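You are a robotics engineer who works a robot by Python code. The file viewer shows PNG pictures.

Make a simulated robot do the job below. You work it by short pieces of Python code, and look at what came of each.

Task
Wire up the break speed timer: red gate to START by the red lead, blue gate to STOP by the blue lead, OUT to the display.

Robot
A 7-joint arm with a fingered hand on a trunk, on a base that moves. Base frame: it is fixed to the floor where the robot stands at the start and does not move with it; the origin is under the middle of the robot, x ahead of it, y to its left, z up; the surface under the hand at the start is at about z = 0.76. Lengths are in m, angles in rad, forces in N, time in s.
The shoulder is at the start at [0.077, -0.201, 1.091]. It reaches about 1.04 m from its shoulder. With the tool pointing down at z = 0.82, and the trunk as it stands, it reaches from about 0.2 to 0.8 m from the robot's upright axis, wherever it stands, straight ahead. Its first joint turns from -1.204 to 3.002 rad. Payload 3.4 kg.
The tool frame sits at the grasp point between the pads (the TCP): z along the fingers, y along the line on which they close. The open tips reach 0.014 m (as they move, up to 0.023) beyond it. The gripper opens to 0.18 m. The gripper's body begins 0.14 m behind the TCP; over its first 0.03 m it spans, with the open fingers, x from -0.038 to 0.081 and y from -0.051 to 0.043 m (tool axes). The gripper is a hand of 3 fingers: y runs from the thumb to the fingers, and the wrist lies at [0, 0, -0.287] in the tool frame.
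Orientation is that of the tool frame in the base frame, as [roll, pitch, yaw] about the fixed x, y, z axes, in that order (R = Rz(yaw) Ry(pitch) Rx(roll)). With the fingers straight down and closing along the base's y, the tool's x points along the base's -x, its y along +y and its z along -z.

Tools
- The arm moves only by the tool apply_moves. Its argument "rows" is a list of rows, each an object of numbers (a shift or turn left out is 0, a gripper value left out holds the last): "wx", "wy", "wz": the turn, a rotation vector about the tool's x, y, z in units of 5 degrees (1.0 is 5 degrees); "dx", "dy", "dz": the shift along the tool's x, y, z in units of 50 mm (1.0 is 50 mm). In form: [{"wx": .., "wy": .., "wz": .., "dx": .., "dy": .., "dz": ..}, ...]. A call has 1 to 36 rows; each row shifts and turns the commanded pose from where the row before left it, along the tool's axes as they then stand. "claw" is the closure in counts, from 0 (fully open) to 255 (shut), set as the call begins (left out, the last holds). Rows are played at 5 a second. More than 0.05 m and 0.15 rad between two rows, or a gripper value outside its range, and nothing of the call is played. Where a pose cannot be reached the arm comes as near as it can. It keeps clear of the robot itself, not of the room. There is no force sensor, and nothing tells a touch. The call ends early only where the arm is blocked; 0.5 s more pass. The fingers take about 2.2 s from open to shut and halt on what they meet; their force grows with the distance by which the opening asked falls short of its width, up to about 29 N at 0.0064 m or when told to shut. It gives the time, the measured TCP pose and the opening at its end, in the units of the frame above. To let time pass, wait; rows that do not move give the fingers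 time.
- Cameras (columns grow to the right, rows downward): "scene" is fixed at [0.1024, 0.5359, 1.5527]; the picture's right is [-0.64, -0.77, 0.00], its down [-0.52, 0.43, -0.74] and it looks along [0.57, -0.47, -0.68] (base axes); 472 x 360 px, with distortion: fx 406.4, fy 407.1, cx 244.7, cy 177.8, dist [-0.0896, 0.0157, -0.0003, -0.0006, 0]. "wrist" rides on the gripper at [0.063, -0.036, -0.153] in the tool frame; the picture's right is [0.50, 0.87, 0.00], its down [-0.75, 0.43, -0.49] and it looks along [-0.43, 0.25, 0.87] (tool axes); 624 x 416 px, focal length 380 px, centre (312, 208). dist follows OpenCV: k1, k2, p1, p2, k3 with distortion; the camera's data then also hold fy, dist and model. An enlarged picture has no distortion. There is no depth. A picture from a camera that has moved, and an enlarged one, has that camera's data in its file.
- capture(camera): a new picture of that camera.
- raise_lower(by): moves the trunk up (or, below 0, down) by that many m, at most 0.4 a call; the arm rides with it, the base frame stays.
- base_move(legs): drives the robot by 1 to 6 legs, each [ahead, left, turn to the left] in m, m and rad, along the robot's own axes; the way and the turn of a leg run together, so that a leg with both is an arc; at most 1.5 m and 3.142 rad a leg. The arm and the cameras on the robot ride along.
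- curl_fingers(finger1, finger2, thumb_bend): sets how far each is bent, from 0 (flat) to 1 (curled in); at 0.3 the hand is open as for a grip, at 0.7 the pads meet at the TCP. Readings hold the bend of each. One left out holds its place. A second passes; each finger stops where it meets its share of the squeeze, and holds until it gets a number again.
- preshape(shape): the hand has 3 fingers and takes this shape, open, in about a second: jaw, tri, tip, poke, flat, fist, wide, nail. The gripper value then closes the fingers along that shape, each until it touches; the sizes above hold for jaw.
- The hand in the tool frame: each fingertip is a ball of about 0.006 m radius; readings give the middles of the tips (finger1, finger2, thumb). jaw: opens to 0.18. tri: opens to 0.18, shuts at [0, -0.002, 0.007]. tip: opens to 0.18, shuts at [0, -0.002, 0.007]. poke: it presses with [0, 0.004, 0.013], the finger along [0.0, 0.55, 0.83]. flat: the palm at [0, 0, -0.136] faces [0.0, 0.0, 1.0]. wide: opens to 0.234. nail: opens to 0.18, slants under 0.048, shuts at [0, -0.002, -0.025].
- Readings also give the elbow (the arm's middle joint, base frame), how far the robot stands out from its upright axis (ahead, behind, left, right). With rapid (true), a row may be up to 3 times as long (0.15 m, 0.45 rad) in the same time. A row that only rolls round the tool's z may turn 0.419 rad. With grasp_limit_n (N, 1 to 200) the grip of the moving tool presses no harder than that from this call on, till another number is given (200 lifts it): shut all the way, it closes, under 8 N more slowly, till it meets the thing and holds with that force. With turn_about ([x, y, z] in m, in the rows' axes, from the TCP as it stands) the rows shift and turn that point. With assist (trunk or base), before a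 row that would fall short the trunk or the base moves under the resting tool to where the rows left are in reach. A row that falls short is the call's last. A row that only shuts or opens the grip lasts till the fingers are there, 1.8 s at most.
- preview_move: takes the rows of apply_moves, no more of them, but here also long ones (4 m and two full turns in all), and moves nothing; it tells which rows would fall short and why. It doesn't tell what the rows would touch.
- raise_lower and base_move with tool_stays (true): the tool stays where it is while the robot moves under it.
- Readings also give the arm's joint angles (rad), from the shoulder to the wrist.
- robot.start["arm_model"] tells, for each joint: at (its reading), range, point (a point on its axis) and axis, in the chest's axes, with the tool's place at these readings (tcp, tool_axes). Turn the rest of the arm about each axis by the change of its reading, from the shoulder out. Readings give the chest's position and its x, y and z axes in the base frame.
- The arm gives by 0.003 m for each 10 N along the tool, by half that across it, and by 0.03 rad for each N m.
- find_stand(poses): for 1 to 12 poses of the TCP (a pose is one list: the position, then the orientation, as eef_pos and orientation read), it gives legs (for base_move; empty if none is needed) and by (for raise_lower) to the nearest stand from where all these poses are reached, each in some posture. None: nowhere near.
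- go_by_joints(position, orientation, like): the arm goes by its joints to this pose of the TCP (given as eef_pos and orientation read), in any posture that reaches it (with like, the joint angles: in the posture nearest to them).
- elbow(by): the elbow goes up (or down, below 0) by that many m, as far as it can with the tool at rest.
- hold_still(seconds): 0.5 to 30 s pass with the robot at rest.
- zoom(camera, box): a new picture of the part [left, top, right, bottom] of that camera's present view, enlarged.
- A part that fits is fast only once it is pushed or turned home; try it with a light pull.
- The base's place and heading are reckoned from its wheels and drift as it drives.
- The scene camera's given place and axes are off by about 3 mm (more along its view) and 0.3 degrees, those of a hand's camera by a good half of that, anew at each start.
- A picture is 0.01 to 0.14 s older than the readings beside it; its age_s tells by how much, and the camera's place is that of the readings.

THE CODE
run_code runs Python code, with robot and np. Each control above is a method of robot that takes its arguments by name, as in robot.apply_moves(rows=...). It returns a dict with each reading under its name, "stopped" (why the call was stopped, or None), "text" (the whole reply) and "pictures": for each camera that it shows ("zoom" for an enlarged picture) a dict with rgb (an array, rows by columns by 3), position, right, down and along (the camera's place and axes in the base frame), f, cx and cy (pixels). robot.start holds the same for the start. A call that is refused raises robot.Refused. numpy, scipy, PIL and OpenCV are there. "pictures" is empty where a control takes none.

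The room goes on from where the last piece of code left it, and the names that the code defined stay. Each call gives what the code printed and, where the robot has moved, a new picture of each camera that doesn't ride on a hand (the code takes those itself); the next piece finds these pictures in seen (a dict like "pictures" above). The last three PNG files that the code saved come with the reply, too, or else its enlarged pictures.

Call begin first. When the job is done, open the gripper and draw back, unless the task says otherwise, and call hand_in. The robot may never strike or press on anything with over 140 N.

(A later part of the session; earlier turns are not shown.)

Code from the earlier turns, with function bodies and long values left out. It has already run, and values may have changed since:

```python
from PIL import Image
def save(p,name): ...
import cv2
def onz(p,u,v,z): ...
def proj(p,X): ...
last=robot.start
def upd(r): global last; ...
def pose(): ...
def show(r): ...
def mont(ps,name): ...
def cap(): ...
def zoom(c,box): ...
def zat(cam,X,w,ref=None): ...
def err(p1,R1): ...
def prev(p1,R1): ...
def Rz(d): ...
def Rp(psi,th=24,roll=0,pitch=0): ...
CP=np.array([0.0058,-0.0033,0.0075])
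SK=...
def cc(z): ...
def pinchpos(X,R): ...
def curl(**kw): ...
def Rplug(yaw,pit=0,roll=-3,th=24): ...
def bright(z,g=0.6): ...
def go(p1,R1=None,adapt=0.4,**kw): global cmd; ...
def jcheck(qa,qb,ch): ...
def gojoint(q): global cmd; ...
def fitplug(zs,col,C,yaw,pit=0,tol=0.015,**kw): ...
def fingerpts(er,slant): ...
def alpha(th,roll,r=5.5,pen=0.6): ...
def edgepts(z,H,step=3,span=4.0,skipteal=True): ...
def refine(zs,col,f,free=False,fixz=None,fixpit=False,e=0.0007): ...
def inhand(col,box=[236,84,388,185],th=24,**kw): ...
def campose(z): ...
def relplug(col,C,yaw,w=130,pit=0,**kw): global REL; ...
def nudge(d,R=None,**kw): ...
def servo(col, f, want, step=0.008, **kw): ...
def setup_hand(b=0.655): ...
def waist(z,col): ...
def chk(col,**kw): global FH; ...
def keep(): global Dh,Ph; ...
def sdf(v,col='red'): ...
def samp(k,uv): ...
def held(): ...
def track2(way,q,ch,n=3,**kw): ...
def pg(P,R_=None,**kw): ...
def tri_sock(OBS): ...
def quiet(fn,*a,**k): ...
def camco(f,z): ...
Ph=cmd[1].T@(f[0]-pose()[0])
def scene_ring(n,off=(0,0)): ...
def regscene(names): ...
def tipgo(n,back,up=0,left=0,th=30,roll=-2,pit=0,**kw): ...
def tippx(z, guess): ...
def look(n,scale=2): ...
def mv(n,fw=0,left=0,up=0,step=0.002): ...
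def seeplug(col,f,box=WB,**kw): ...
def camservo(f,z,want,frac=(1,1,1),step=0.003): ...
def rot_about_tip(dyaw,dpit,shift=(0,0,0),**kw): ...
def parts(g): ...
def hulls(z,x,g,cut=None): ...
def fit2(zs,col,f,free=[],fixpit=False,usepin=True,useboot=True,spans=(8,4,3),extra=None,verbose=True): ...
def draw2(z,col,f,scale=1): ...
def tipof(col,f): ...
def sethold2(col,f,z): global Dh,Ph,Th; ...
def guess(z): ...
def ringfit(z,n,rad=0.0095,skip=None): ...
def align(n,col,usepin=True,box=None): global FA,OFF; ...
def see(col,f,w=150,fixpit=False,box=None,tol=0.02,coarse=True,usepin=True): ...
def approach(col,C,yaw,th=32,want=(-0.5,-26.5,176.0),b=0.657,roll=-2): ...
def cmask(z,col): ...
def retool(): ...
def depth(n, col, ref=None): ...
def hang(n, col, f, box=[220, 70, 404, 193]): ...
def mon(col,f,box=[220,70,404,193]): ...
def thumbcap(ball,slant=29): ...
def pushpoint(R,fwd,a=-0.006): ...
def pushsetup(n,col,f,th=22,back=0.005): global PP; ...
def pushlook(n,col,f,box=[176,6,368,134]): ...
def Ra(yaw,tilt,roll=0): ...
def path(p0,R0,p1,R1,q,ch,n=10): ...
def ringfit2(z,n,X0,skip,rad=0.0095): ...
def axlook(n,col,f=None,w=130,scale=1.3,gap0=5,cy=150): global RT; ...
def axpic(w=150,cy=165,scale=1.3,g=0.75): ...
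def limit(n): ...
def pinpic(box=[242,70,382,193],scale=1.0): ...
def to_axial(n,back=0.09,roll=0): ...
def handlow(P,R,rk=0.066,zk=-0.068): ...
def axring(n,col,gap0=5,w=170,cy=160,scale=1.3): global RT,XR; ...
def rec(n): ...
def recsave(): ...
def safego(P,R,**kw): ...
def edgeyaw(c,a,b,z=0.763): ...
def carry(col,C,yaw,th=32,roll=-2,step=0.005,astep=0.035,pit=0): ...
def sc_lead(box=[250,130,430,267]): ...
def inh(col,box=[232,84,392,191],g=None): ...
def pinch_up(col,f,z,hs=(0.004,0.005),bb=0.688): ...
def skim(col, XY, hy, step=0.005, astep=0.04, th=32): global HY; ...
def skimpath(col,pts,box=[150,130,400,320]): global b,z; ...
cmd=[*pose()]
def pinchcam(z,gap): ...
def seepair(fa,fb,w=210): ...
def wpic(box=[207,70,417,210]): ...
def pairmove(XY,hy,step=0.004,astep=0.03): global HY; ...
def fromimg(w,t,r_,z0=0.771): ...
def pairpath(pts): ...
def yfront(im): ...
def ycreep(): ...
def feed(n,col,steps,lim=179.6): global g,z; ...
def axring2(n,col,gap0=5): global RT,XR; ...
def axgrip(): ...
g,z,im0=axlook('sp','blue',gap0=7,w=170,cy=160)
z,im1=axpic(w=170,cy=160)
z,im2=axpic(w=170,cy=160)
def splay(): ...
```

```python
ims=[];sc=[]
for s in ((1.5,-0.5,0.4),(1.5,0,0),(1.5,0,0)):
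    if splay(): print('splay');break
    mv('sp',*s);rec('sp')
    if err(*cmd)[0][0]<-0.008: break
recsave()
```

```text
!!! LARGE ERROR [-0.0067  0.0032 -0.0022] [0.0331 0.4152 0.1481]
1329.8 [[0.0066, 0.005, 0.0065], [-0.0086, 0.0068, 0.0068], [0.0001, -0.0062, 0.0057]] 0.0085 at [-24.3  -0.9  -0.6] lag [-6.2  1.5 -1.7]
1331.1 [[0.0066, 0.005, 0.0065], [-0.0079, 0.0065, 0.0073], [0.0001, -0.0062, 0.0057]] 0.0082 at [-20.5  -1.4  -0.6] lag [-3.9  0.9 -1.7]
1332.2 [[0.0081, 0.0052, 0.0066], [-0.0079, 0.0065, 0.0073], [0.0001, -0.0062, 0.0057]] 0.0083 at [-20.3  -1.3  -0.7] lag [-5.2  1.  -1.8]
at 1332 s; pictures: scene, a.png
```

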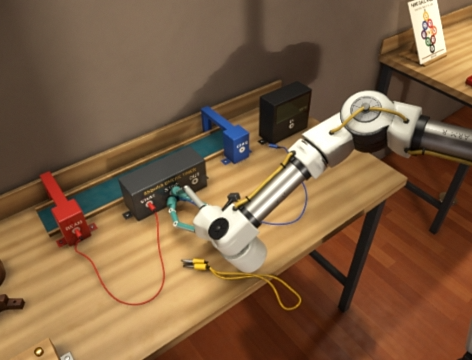

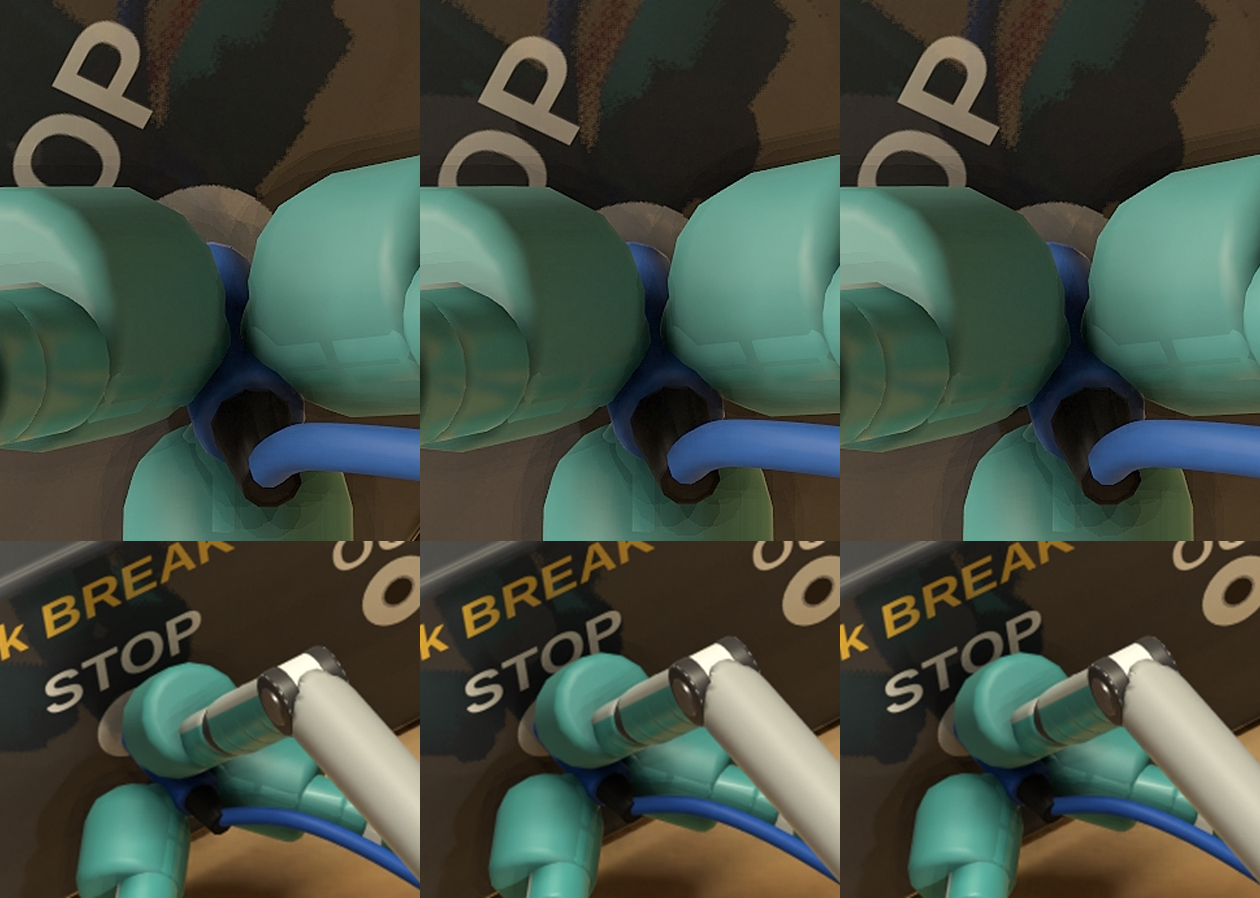

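```python
ims=[];sc=[]
mv('sp',2);rec('sp')
mv('sp',-7.2,0.5,-1,step=0.003);rec('sp')
mv('sp',-2.2);rec('sp')
mv('sp',7,step=0.003);rec('sp')
recsave()
mv('sp',-5,step=0.003)
upd(robot.apply_moves(rows=[{}]*4,claw=205));upd(robot.hold_still(seconds=0.5))
mv('sp',-8,0,1,step=0.004)
g,z,im0=axlook('sp','blue',gap0=0,w=150,cy=155);mont([im0,zat('scene',SK['sp']-[0.015,-0.03,0.003],70)],'b.png')
```

```text
!!! LARGE ERROR [-0.007   0.0011 -0.0017] [-0.023   0.4739  0.2051]
1333.1 [[0.0078, 0.0047, 0.006], [-0.0079, 0.0065, 0.0073], [0.0001, -0.0062, 0.0057]] 0.0084 at [-20.   -1.5  -0.5] lag [-6.9  0.9 -1.6]
1334.5 [[0.0078, 0.0047, 0.006], [-0.0079, 0.0065, 0.0073], [0.0001, -0.0062, 0.0057]] 0.0083 at [-20.9  -1.7  -1. ] lag [-0.6  0.  -1.1]
1335.6 [[0.0084, 0.0045, 0.0075], [-0.0086, 0.0074, 0.0072], [0.0, -0.0076, 0.0069]] 0.0077 at [-20.9  -0.8  -1.1] lag [ 1.6  0.8 -1.2]
1337.1 [[0.0082, 0.0046, 0.0058], [-0.0079, 0.0068, 0.0072], [0.0002, -0.006, 0.0064]] 0.0078 at [-20.2   0.3   0.7] lag [-4.6  2.1  0.6]
1341.8 plug-tips [ 9.8 -0.  -3.1] dyaw -0.0 pit -0.7 gap 0.0 ring-tips [22.8 -0.1 -3.5] lag [0.1 1.6 1. ] w 0.0358
at 1342 s; pictures: scene, a.png, b.png
```

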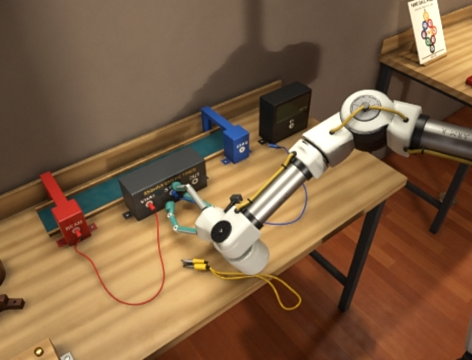

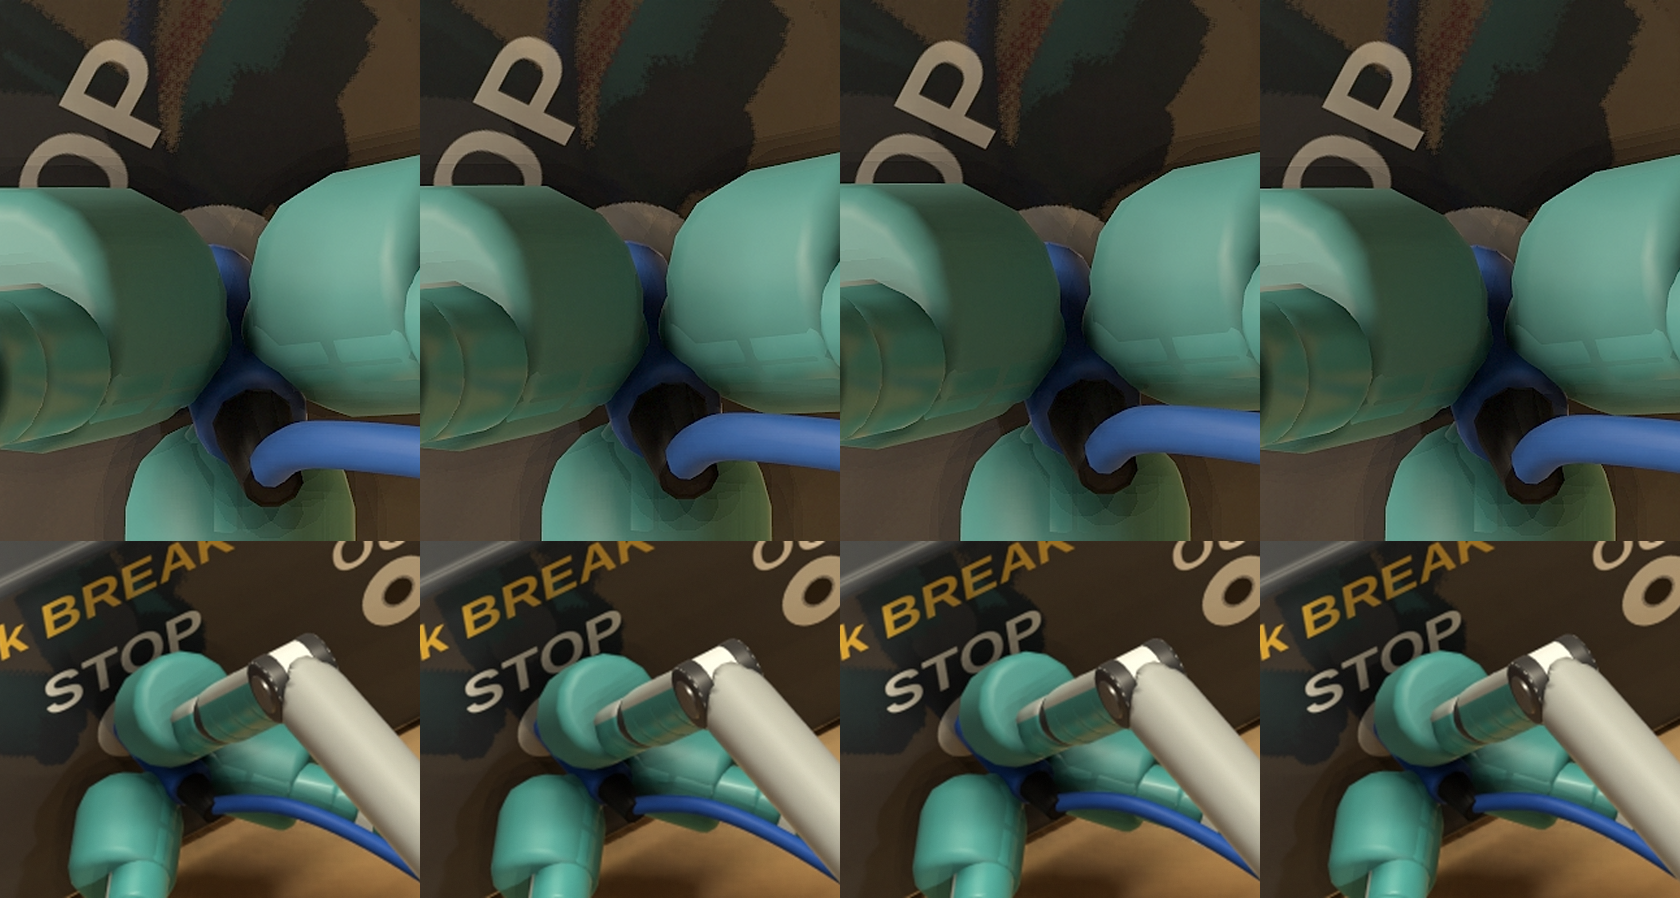

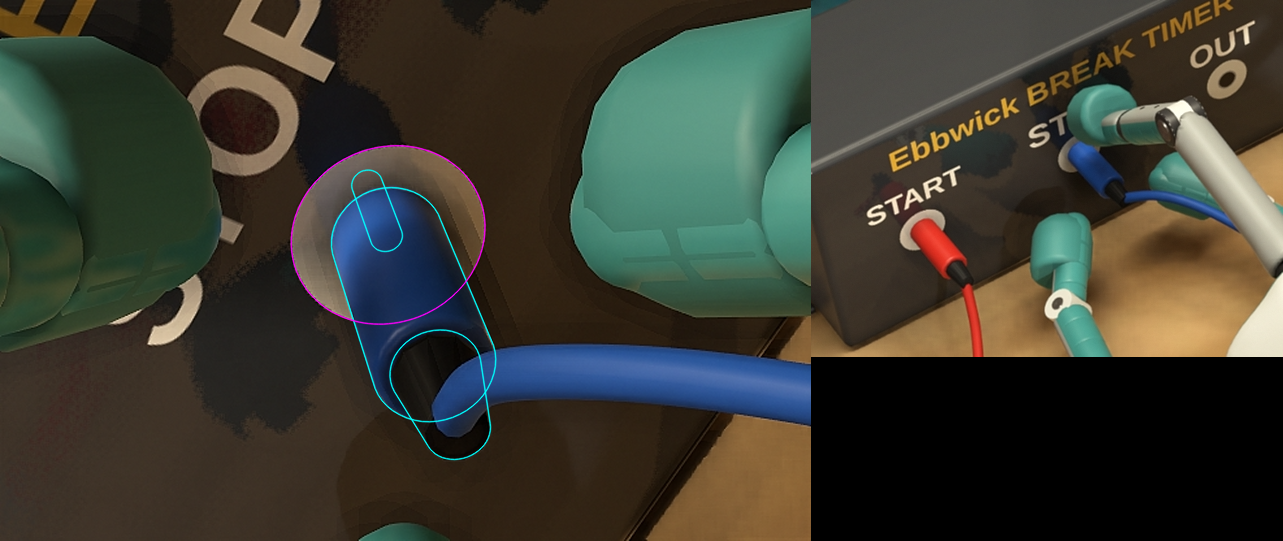

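```python
mv('sp',-3,0,30,step=0.005)
go(cmd[0]+[-0.03,0,0.04],Ra(-1.5,16,0),step=0.012,quiet=True)
go([0.72,0.15,0.92],Ra(-1.5,22,0),step=0.02,quiet=True)
R=Rp(0,36,-2);safego([0.74,-0.05,0.92],R,step=0.025)
setup_hand(0.6)
safego([0.765,-0.19,0.86],R,step=0.025);upd(robot.hold_still(seconds=0.5));show(last)
c=cap();save(c,'a.png');mont([zat('wrist',[0.80,-0.19,0.77],230,c),zoom('scene',[130,110,400,316])],'b.png');ycreep()
```

```text
at [ 0.7417 -0.0495  0.9207] err mm [1.7 0.5 0.7] deg [-0.01 -0.06 -0.24] w 0.0357
bend [0.61, 0.74, 0.6] tips [[0.0224, 0.0149, 0.0055], [-0.0071, 0.0047, -0.0241], [-0.0002, -0.028, 0.0058]] gap 0.0365
at [ 0.7639 -0.1901  0.8586] err mm [-1.1 -0.1 -1.4] deg [0.05 0.11 0.19] w 0.0347
{'time_s': 1363.7, 'eef_pos': [0.7643, -0.1895, 0.8592], 'orientation': [-2.827, -0.551, -0.6], 'width': 0.0347, 'bend': [0.6, 0.74, 0.6], 'fingertips': [[0.0253, 0.0136, 0.0068], [-0.0071, 0.0047, -0.0241], [0.0001, -0.0291, 0.0073]], 'joint angles': [2.183, 0.716, -2.196, 1.662, -1.838, 0.876, 0.009]}
yellow shift px (3/mm) [ -0.4  -1.1 118. ] after 179.2
at 1364 s; pictures: scene, a.png, b.png
```

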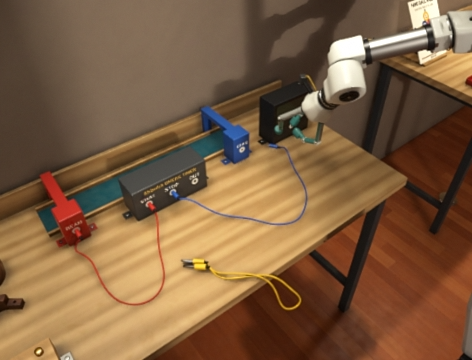

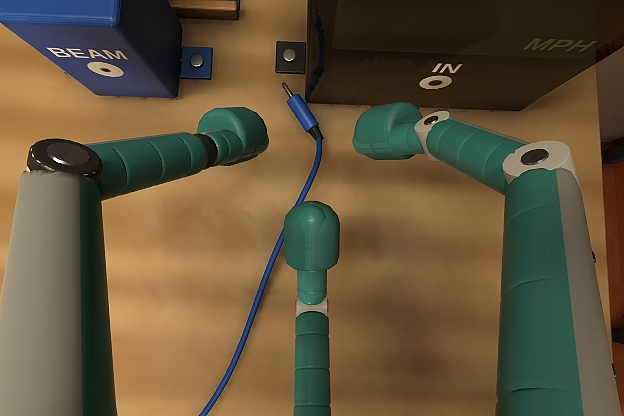

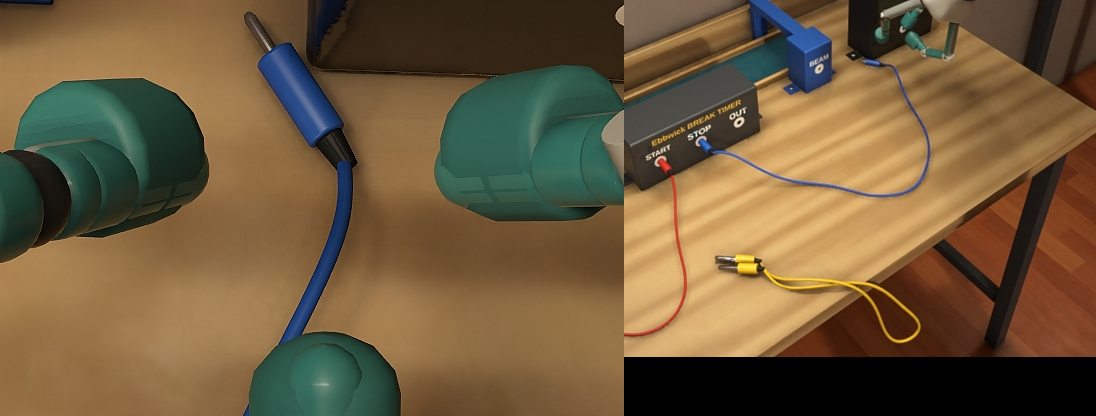

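```python
zw=zat('wrist',[0.80,-0.19,0.77],230,c);zs=zat('scene',[0.78,-0.195,0.77],60)
f,z=see('blue',(np.array([0.828,-0.184,0.7685]),32,0),w=180,fixpit=True)
def centerline(z,col):
    m=cmask(z,col);dt=cv2.distanceTransform(m,cv2.DIST_L2,5);return dt
dts=centerline(zs,'blue');mw=cmask(zw,'blue');w=cc(zw)
for v in (170,190,210,230,250,270,300,330):
    xs=np.nonzero(mw[v,250:380])[0]
    if not len(xs): continue
    u=xs.mean()+250;hs=np.arange(0.758,0.80,0.0005);sc_=[]
    for h_ in hs:
        p=proj(zs,onz(w,u,v,h_));sc_.append(dts[int(round(p[1])),int(round(p[0]))] if 0<=p[0]<471 and 0<=p[1]<359 else 0)
    k=np.argmax(np.convolve(sc_,np.ones(3)/3,'same'));print(v,np.round(onz(w,u,v,hs[k]),4),round(sc_[k],1),'width px',len(xs))
im=np.asarray(zs['rgb']).astype(np.uint8).copy();p=proj(zs,f[0]);cv2.circle(im,(int(p[0]),int(p[1])),3,(0,255,255));mont([im,draw2(z,'blue',f)],'a.png')
```

```text
1363.7 cam [ -6.7 -68.  271.8] yaw 32.7 pit 0.0 at [ 0.8302 -0.1869  0.767 ] gap 37.6
170 [ 0.8125 -0.199   0.758 ] 0.0 width px 15
190 [ 0.8069 -0.1991  0.758 ] 0.0 width px 14
210 [ 0.8012 -0.1987  0.7585] 2.8 width px 15
230 [ 0.7954 -0.1973  0.76  ] 4.2 width px 15
250 [ 0.7896 -0.1955  0.7615] 4.2 width px 16
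270 [ 0.784  -0.1932  0.7625] 5.0 width px 17
300 [ 0.7759 -0.1895  0.7625] 4.4 width px 17
330 [ 0.768  -0.1856  0.762 ] 4.4 width px 17
at 1364 s; pictures: a.png
```

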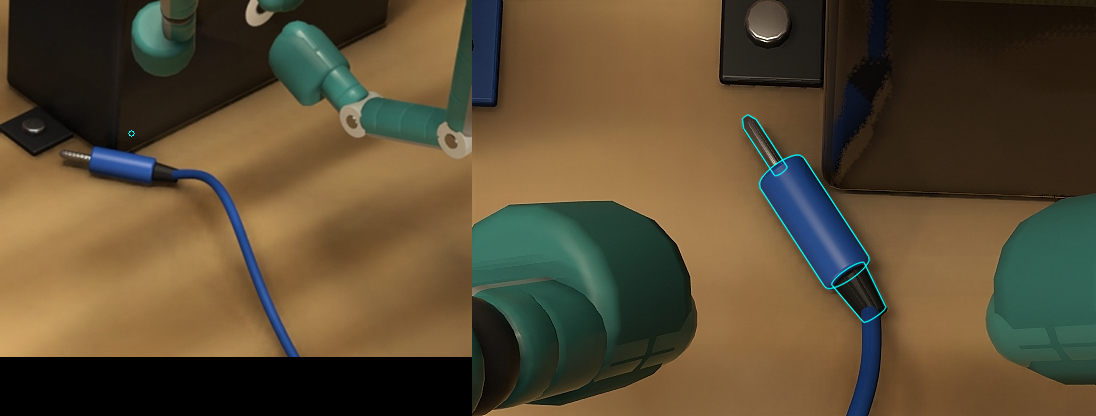

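```python
A0=onz(w,*[(np.nonzero(mw[280,250:380])[0].mean()+250),280],0.7755);print(A0)
R=Rp(-22,25,-2);quiet(curl,finger1=0.645,thumb_bend=0.645)
safego(pinchpos(A0+[0,0,0.03],R),R,step=0.012,astep=0.06);upd(robot.hold_still(seconds=0.5))
z=zoom('wrist',[212,70,412,203]);P=pinchcam(z,3);im=bright(z,0.8).copy()
for dz in (0,):
    p=proj(cc(z),np.r_[P[:2],0.7755]);cv2.circle(im,(int(p[0]),int(p[1])),4,(255,0,255));print(P,p)
mont([im,zat('scene',[0.78,-0.195,0.765],60)],'a.png')
```

```text
[ 0.7789 -0.1917  0.7755]
at [ 0.7704 -0.1875  0.8098] err mm [-0.1  0.5  0.3] deg [-0.1   0.16 -0.18] w 0.0195
[ 0.7819 -0.1943  0.808 ] [302.5682 268.7521]
at 1367 s; pictures: scene, a.png
```

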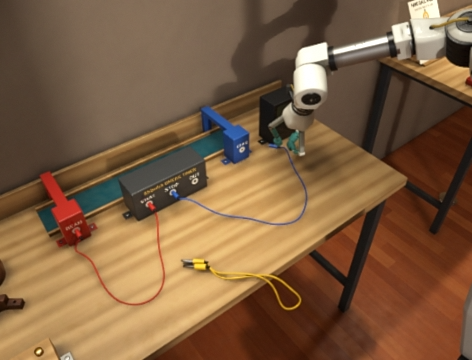

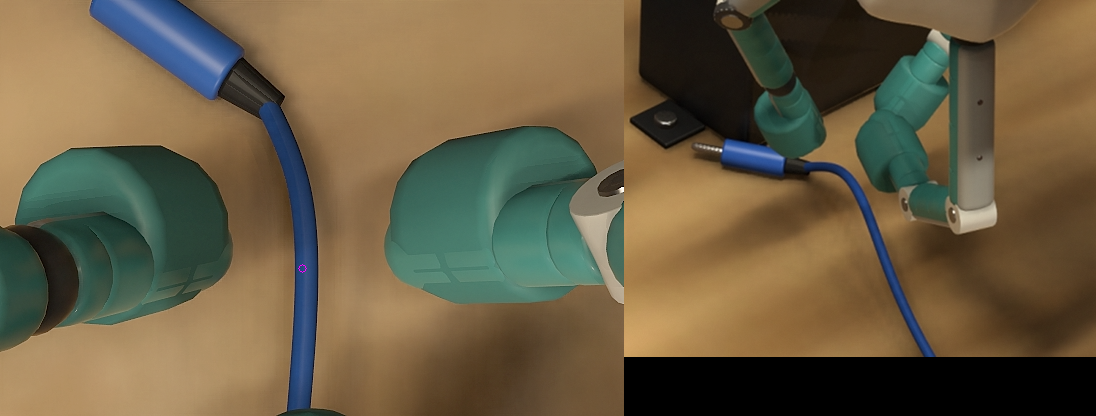

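```python
nudge([0,0.0005,-0.0345],step=0.006);limit(8)
quiet(curl,finger1=0.68,thumb_bend=0.68);quiet(curl,finger1=0.715,thumb_bend=0.715);upd(robot.hold_still(seconds=0.5));print(last['fingertips'],pose()[0])
im0=bright(zoom('wrist',[182,30,442,203]),0.8)
nudge([-0.015,0.008,0],step=0.003);upd(robot.hold_still(seconds=0.5));im1=bright(zoom('wrist',[182,30,442,203]),0.8)
mont([im0,im1,zat('scene',[0.78,-0.195,0.765],70)],'a.png')
```

```text
[[0.0044, 0.0038, 0.0077], [-0.0071, 0.0047, -0.0241], [-0.0001, -0.0061, 0.0062]] [ 0.77   -0.1899  0.7738]
at 1374 s; pictures: scene, a.png
```

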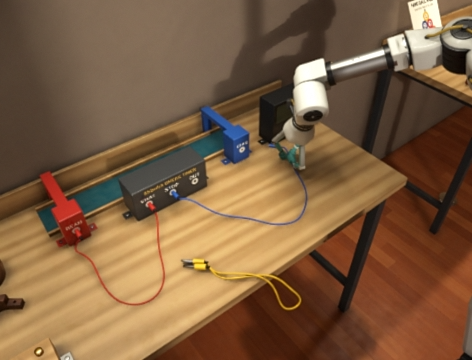

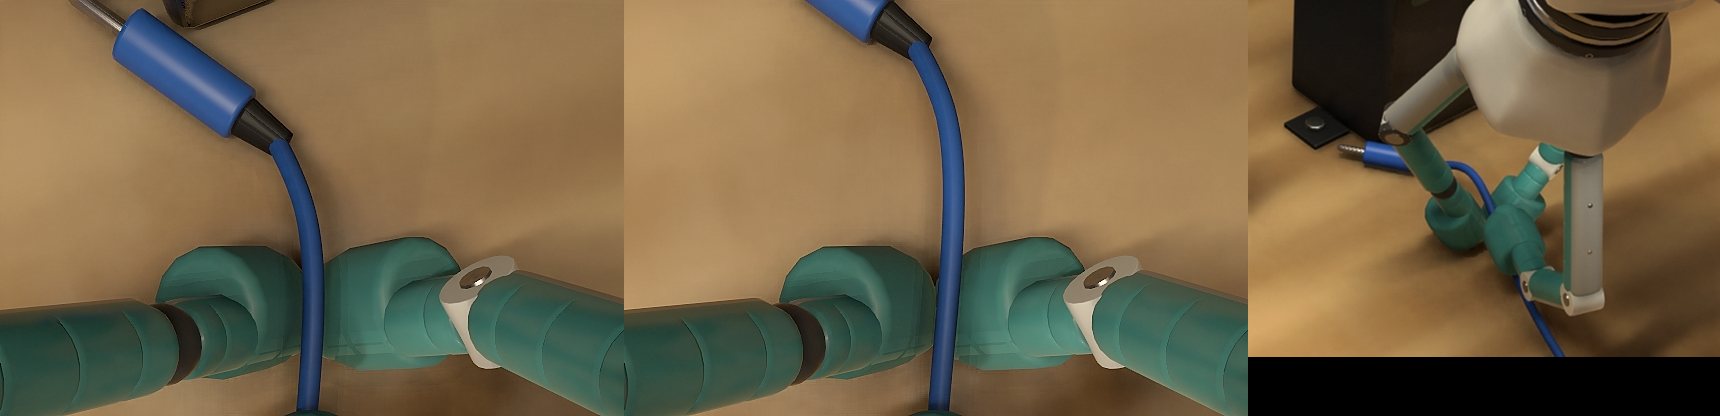

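```python
quiet(curl,finger1=0.665,thumb_bend=0.665);nudge([0.012,-0.0065,0.003],step=0.004);upd(robot.hold_still(seconds=0.5))
z=zoom('wrist',[252,75,372,155+20])
z=zoom('wrist',[237,75,387,175]);a=np.asarray(z['rgb']).astype(float);bl=(a[...,2]-a[...,0])/(a[...,2]+a[...,0]+10)
def widths(z,vs,lo=200,hi=420):
    out=[]
    for v in vs:
        r=bl[v-4:v+5,lo:hi];ws=[];cs=[]
        for row in r:
            k=row.argmax();top=np.median(row[max(k-4,0):k+5]);th=(top+(-0.35))/2
            i=k
            while i>0 and row[i]>th: i-=1
            j=k
            while j<len(row)-1 and row[j]>th: j+=1
            L_=i+(th-row[i])/(row[i+1]-row[i]);R_=j-(th-row[j])/(row[j-1]-row[j]);ws.append(R_-L_);cs.append((L_+R_)/2)
        sl=np.polyfit(np.arange(9),cs,1)[0];out.append((v,round(np.mean(cs)+lo,1),round(np.mean(ws)/np.hypot(1,sl),2)))
    return out
print(widths(z,range(60,400,25)),z['f']);Image.fromarray(bright(z,0.8)).save('a.png')
```

```text
[(60, np.float64(278.1), np.float64(34.46)), (85, np.float64(289.5), np.float64(34.64)), (110, np.float64(299.4), np.float64(34.72)), (135, np.float64(307.6), np.float64(34.77)), (160, np.float64(313.7), np.float64(35.22)), (185, np.float64(318.0), np.float64(35.56)), (210, np.float64(321.0), np.float64(35.8)), (235, np.float64(322.8), np.float64(36.11)), (260, np.float64(324.0), np.float64(36.73)), (285, np.float64(324.4), np.float64(36.17)), (310, np.float64(324.0), np.float64(36.73)), (335, np.float64(323.3), np.float64(36.36)), (360, np.float64(322.2), np.float64(36.45)), (385, np.float64(320.7), np.float64(36.1))] 1580.4
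at 1377 s; pictures: scene, a.png
```

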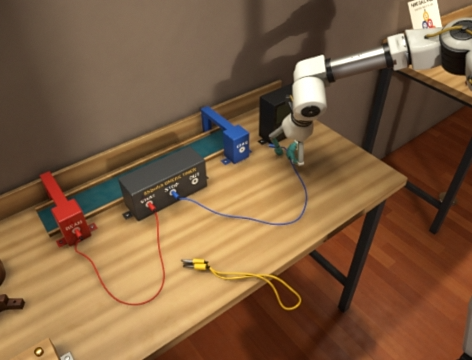

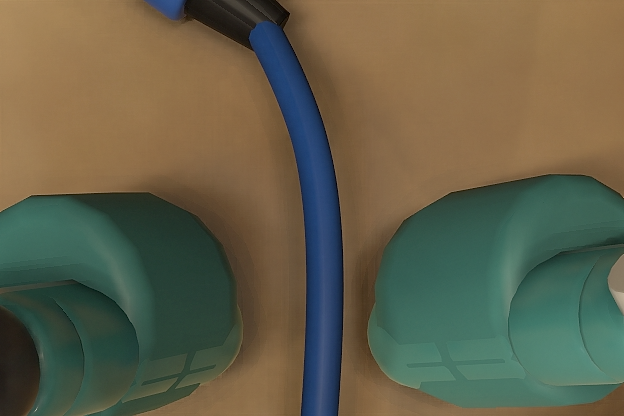

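```python
nudge(Rz(-22)@np.array([0,-0.0019,0.004]),step=0.003)
quiet(curl,finger1=0.715,thumb_bend=0.715);upd(robot.hold_still(seconds=0.5));print(last['fingertips'],pose()[0])
im0=bright(zoom('wrist',[182,30,442,203]),0.8)
nudge([-0.015,0.008,0],step=0.003);upd(robot.hold_still(seconds=0.5));im1=bright(zoom('wrist',[182,30,442,203]),0.8)
mont([im0,im1,zat('scene',[0.78,-0.195,0.765],70)],'a.png')
```

```text
[[0.005, 0.0038, 0.0068], [-0.0071, 0.0047, -0.0241], [0.0004, -0.006, 0.0069]] [ 0.7667 -0.1861  0.7812]
at 1381 s; pictures: scene, a.png
```

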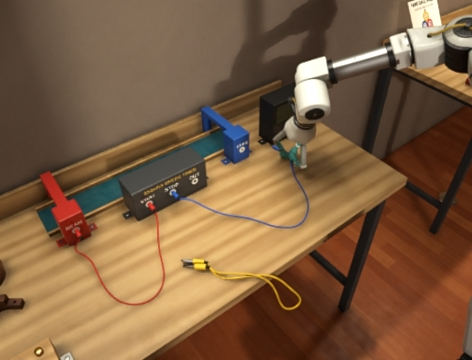

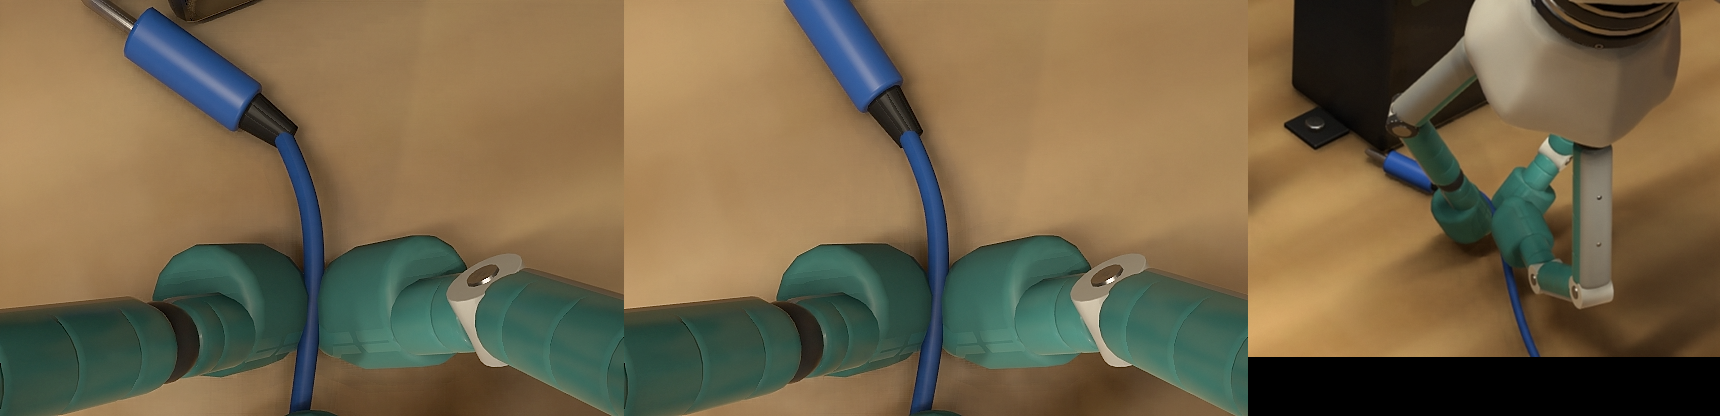

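```python
ims=[];ss=[]
for XY in ((0.73,-0.155),(0.712,-0.105),(0.70,-0.055)):
    P=cmd[0]+cmd[1]@CP;nudge(np.r_[np.array(XY)-P[:2],0],step=0.006);upd(robot.hold_still(seconds=0.5))
    ims.append(bright(zoom('wrist',[142,0,482,227]),0.8));ss.append(zoom('scene',[130,110,400,316]))
mont(ims,'a.png');mont(ss,'b.png')
```

```text
at 1389 s; pictures: scene, a.png, b.png
```

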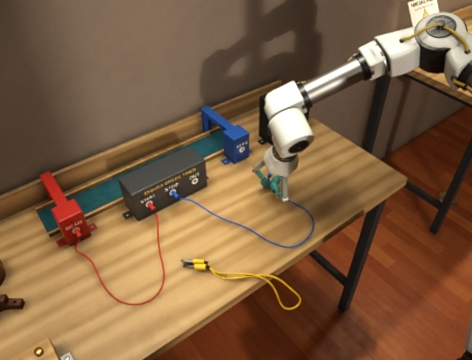

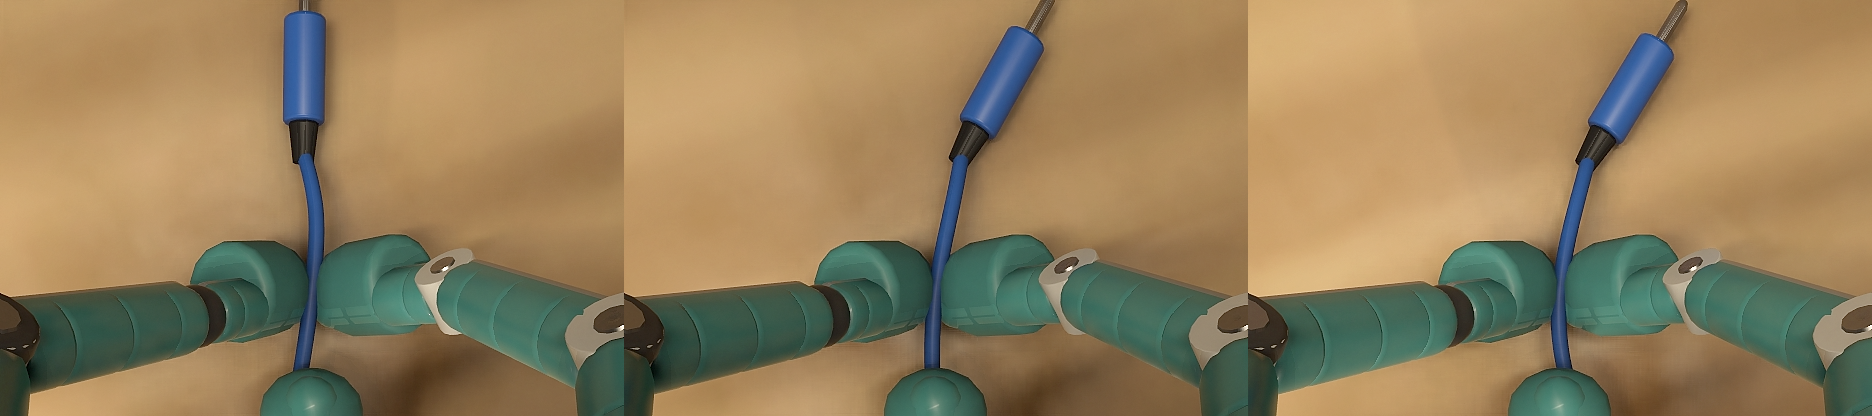

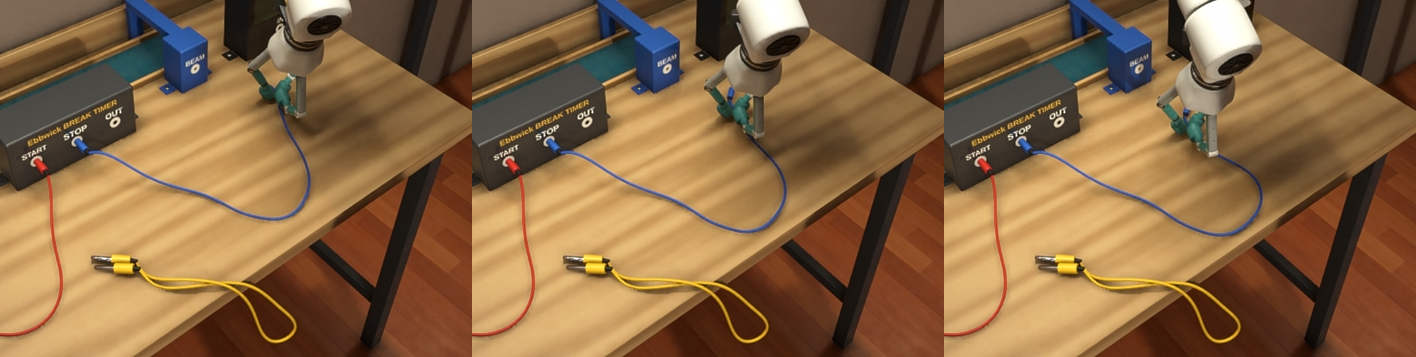

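```python
ims=[];ss=[]
for XY,hy in (((0.705,-0.028),-10),((0.708,-0.062),4)):
    P=cmd[0]+cmd[1]@CP;R=Rp(hy,25,-2);go(np.r_[XY,P[2]]-R@CP,R,step=0.005,astep=0.04,adapt=0,quiet=True);upd(robot.hold_still(seconds=0.5))
    ims.append(bright(zoom('wrist',[142,0,482,227]),0.8))
quiet(curl,finger1=0.68,thumb_bend=0.68);upd(robot.hold_still(seconds=0.5));quiet(curl,finger1=0.62,thumb_bend=0.62);upd(robot.hold_still(seconds=0.7))
nudge([0,0,0.035],step=0.007);upd(robot.hold_still(seconds=0.7))
ims.append(bright(zoom('wrist',[142,0,482,227]),0.8))
mont(ims,'a.png');save(zoom('scene',[130,110,400,316]),'b.png')
```

```text
at 1399 s; pictures: scene, a.png, b.png
```

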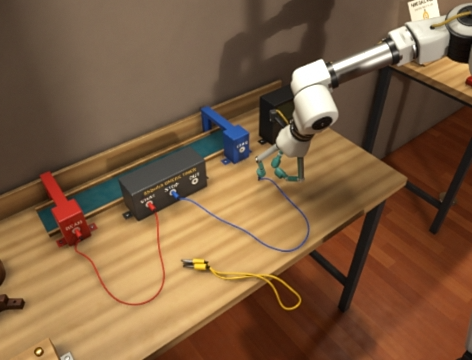

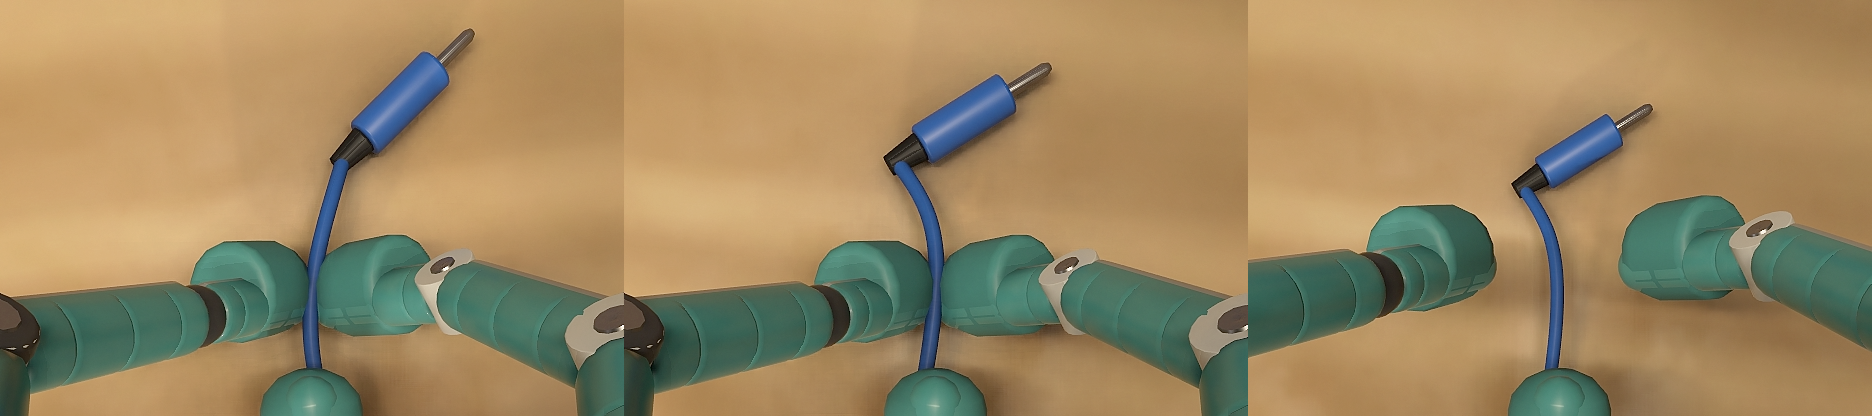

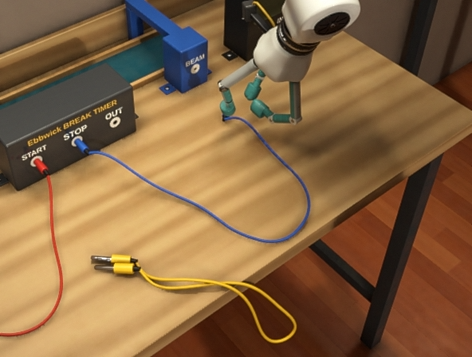

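```python
z=zoom('wrist',[142,0,482,227]);w=cc(z)
T,Rr=onz(w,1651-1248,106,0.7685),onz(w,1540-1248,176,0.7685);d=(T-Rr)/np.linalg.norm(T-Rr);C=Rr+d*0.013;yaw=np.degrees(np.arctan2(d[1],d[0]));print(C,yaw)
R=Rp(yaw,32,-2);print(prev(pinchpos(C+[0,0,0.045],R),R).split('\n')[0])
nudge([0,0,0.012],step=0.006)
safego(pinchpos(C+[0,0,0.05],R),R,step=0.012,astep=0.08)
W0=(-0.4,-28.0,176.4)
f,z=approach('blue',C,yaw,b=0.657,want=W0)
if np.abs(camco(f,z)-W0).max()>0.6:
    camservo(f,z,W0);upd(robot.hold_still(seconds=0.5));f,z=see('blue',f,w=170,fixpit=True)
print(pose()[0][2],cmd[0][2]);mont([draw2(z,'blue',f),cap()],'b.png')
```

```text
[ 0.7524 -0.0669  0.7685] -54.28595483897755
every row is in reach
at [ 0.7446 -0.0565  0.8214] err mm [-2.2  2.4  0.1] deg [-0.05  0.17 -0.04] w 0.0273
1405.0 cam [ -2.6 -21.2 222.1] yaw -54.4 pit 0.0 at [ 0.7536 -0.0683  0.7675] gap 26.6
1406.8 cam [ -2.  -20.3 201.1] yaw -55.0 pit 0.0 at [ 0.752  -0.0677  0.7672] gap 16.4
1407.5 cam [ -1.5 -20.1 201.3] yaw -55.1 pit 0.0 at [ 0.7533 -0.0692  0.7676] gap 16.4
1408.6 cam [ -1.3 -27.7 188.6] yaw -55.2 pit 0.0 at [ 0.7544 -0.0677  0.7677] gap 16.4
1409.3 cam [  0.4 -27.8 181.6] yaw -55.1 pit 0.0 at [ 0.7531 -0.0687  0.7679] gap 16.4
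1409.9 cam [ -0.2 -27.6 176.8] yaw -55.1 pit 0.0 at [ 0.7519 -0.0676  0.7676] gap 16.4
0.7703 0.7699166200281993
at 1410 s; pictures: scene, b.png
```

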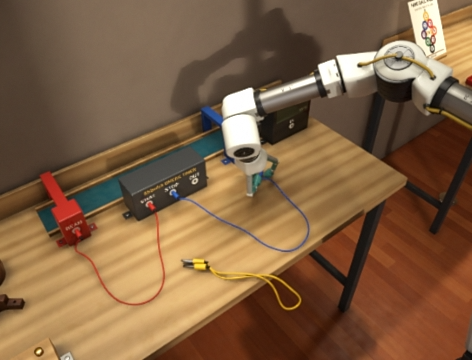

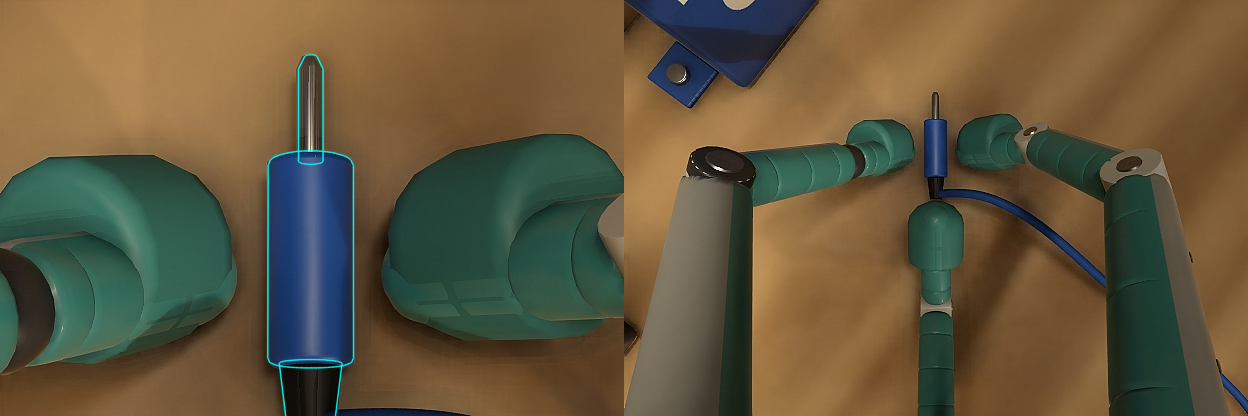

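```python
b,z=pinch_up('blue',f,z,hs=(0.005,0.006),bb=0.688);print(b,last['fingertips'])
```

```text
1414.7 body: cam [ -1.8 -26.7 176.9] yaw -52.8 pit 1.8 | with pin: cam [ -1.7 -26.5 176.1] yaw -53.2 pit -0.1 gap 8.8
1416.5 body: cam [ -3.2 -25.4 174.9] yaw -57.6 pit -2.2 | with pin: cam [ -3.2 -25.3 174.5] yaw -57.8 pit -2.8 gap 8.1
1418.0 body: cam [ -3.2 -25.3 174.5] yaw -57.8 pit -4.3 | with pin: cam [ -3.2 -25.2 174.3] yaw -57.8 pit -3.2 gap 8.1
(array([ 0.7543, -0.0635,  0.7788]), np.float64(-57.79594484117017), np.float64(-3.221885094811349)) [[0.0081, 0.0045, 0.0066], [-0.0071, 0.0047, -0.0241], [0.0001, -0.0138, 0.0046]]
at 1418 s; pictures: scene, a.png
```

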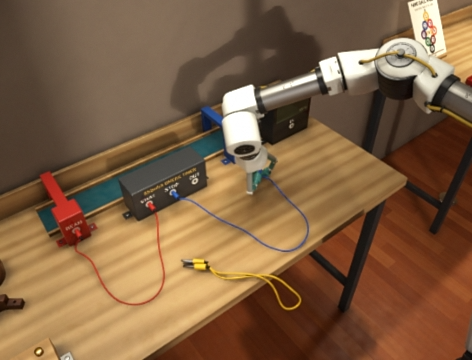

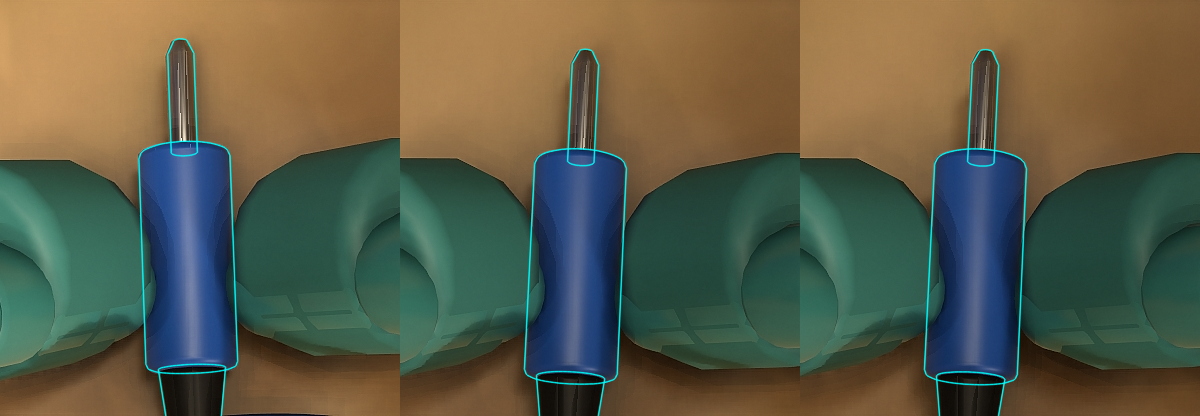

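```python
ims=[]
for C,y in (((0.760,-0.060,0.782),-36),((0.768,-0.061,0.789),-16),((0.780,-0.066,0.801),-3)):
    R=Rplug(y,0,-2,32);go(np.array(C)-R@Ph,R,step=0.004,astep=0.035,quiet=True);upd(robot.hold_still(seconds=0.5))
    z=zoom('wrist',[232,84,392,191]);b=fit2([z],'blue',guess(z),useboot=False,usepin=False,spans=(10,6,3),verbose=False);b=fit2([z],'blue',b,useboot=False,spans=(5,3),verbose=False)
    print(np.round(camco(b,z),1),b[1],b[2]);ims.append(draw2(z,'blue',b)[:,110:510])
    if abs(camco(b,z)[2]-176)>3: print('slipping');break
    sethold2('blue',b,z)
mont(ims,'a.png');save(cap(),'b.png')
```

```text
[ -3.2 -25.4 175. ] -35.44195258508517 0.16696182635442663
[ -3.2 -25.3 174.6] -16.094496076662644 -0.98539470329039
[ -3.3 -25.4 175.5] -2.843517885985827 -1.0478846905666614
at 1427 s; pictures: scene, a.png, b.png
```

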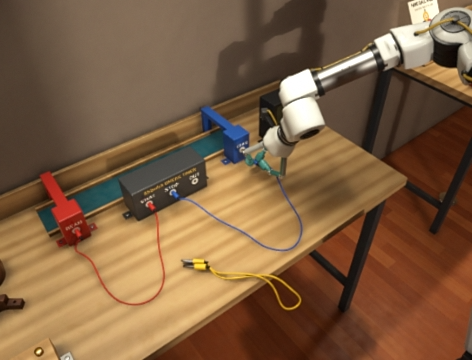

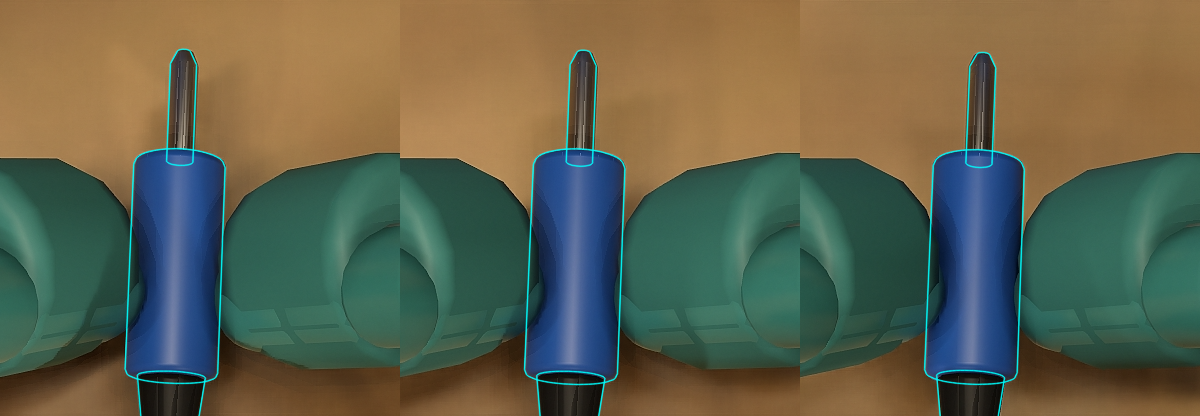

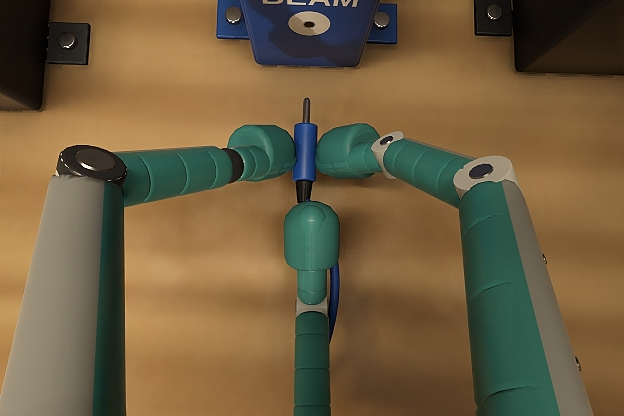

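```python
tipgo('bg',0.02,th=32,step=0.004,astep=0.03,quiet=True)
tipgo('bg',0.008,th=32,step=0.004,astep=0.03);upd(robot.hold_still(seconds=0.5))
im=align('bg','blue');z,im2=look('bg');mont([im,im2],'a.png')
```

```text
at [ 0.7933 -0.0696  0.8097] err mm [-0.1  0.9  1.1] deg [ 0.06 -0.31  0.24] w 0.0058
1429.9 tip-ring fwd,left,up [-7.5  0.1 -0.5] dyaw 0.8 pit 0.2 cam [ -3.3 -25.2 175. ] ring [ 0.8393 -0.0691  0.8082] 0.09 gap 8.1
1429.9 ring None gap 0.0058
at 1430 s; pictures: scene, a.png
```

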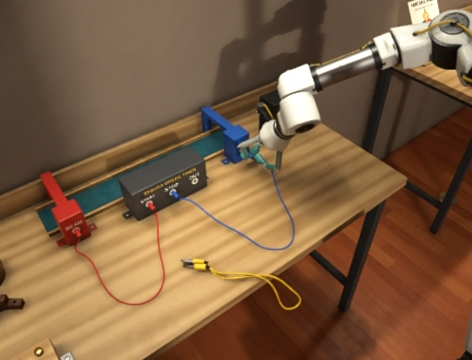

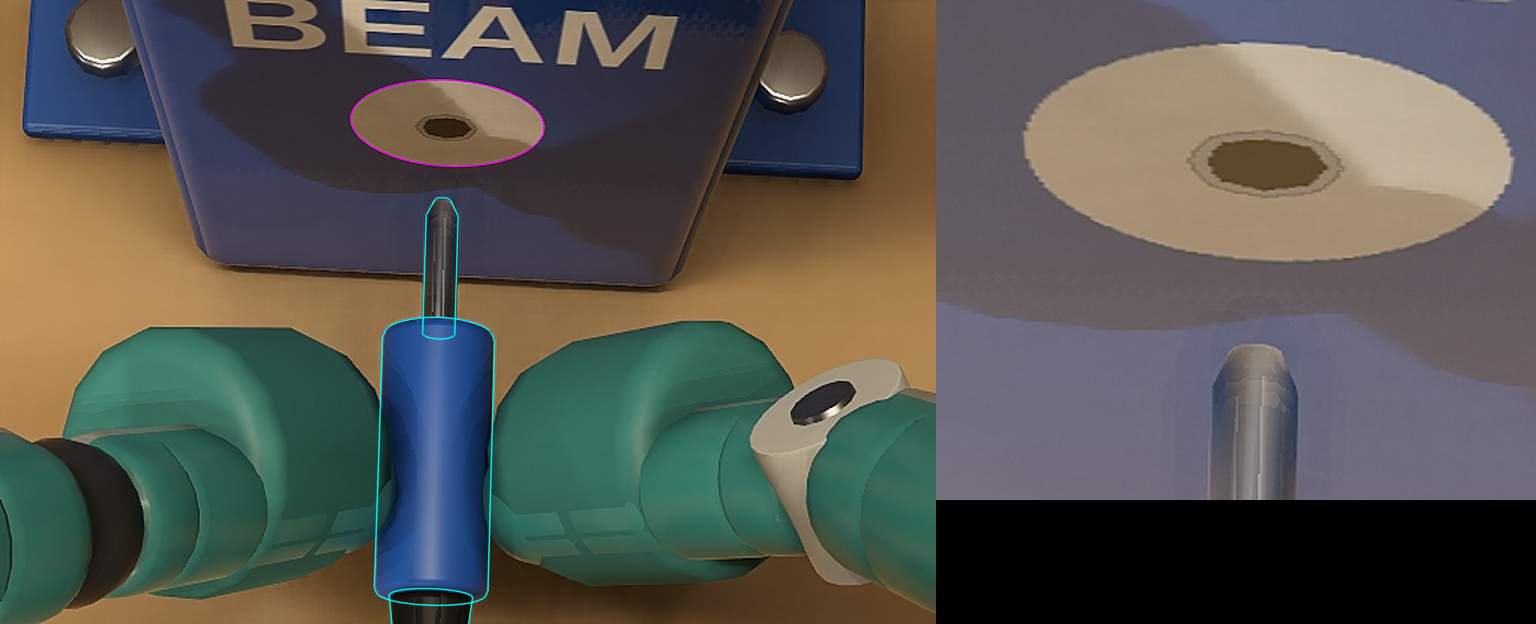

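```python
mv('bg',5.5,-0.1,0.5);z,im2=look('bg');im=align('bg','blue');mont([im,im2],'a.png')
```

```text
1431.4 ring None gap 0.0058
1431.4 tip-ring fwd,left,up [-1.8  0.2  0.7] dyaw 0.8 pit 1.1 cam [ -3.3 -25.2 175.1] ring [ 0.8395 -0.0689  0.8092] 0.1 gap 8.1
at 1431 s; pictures: scene, a.png
```

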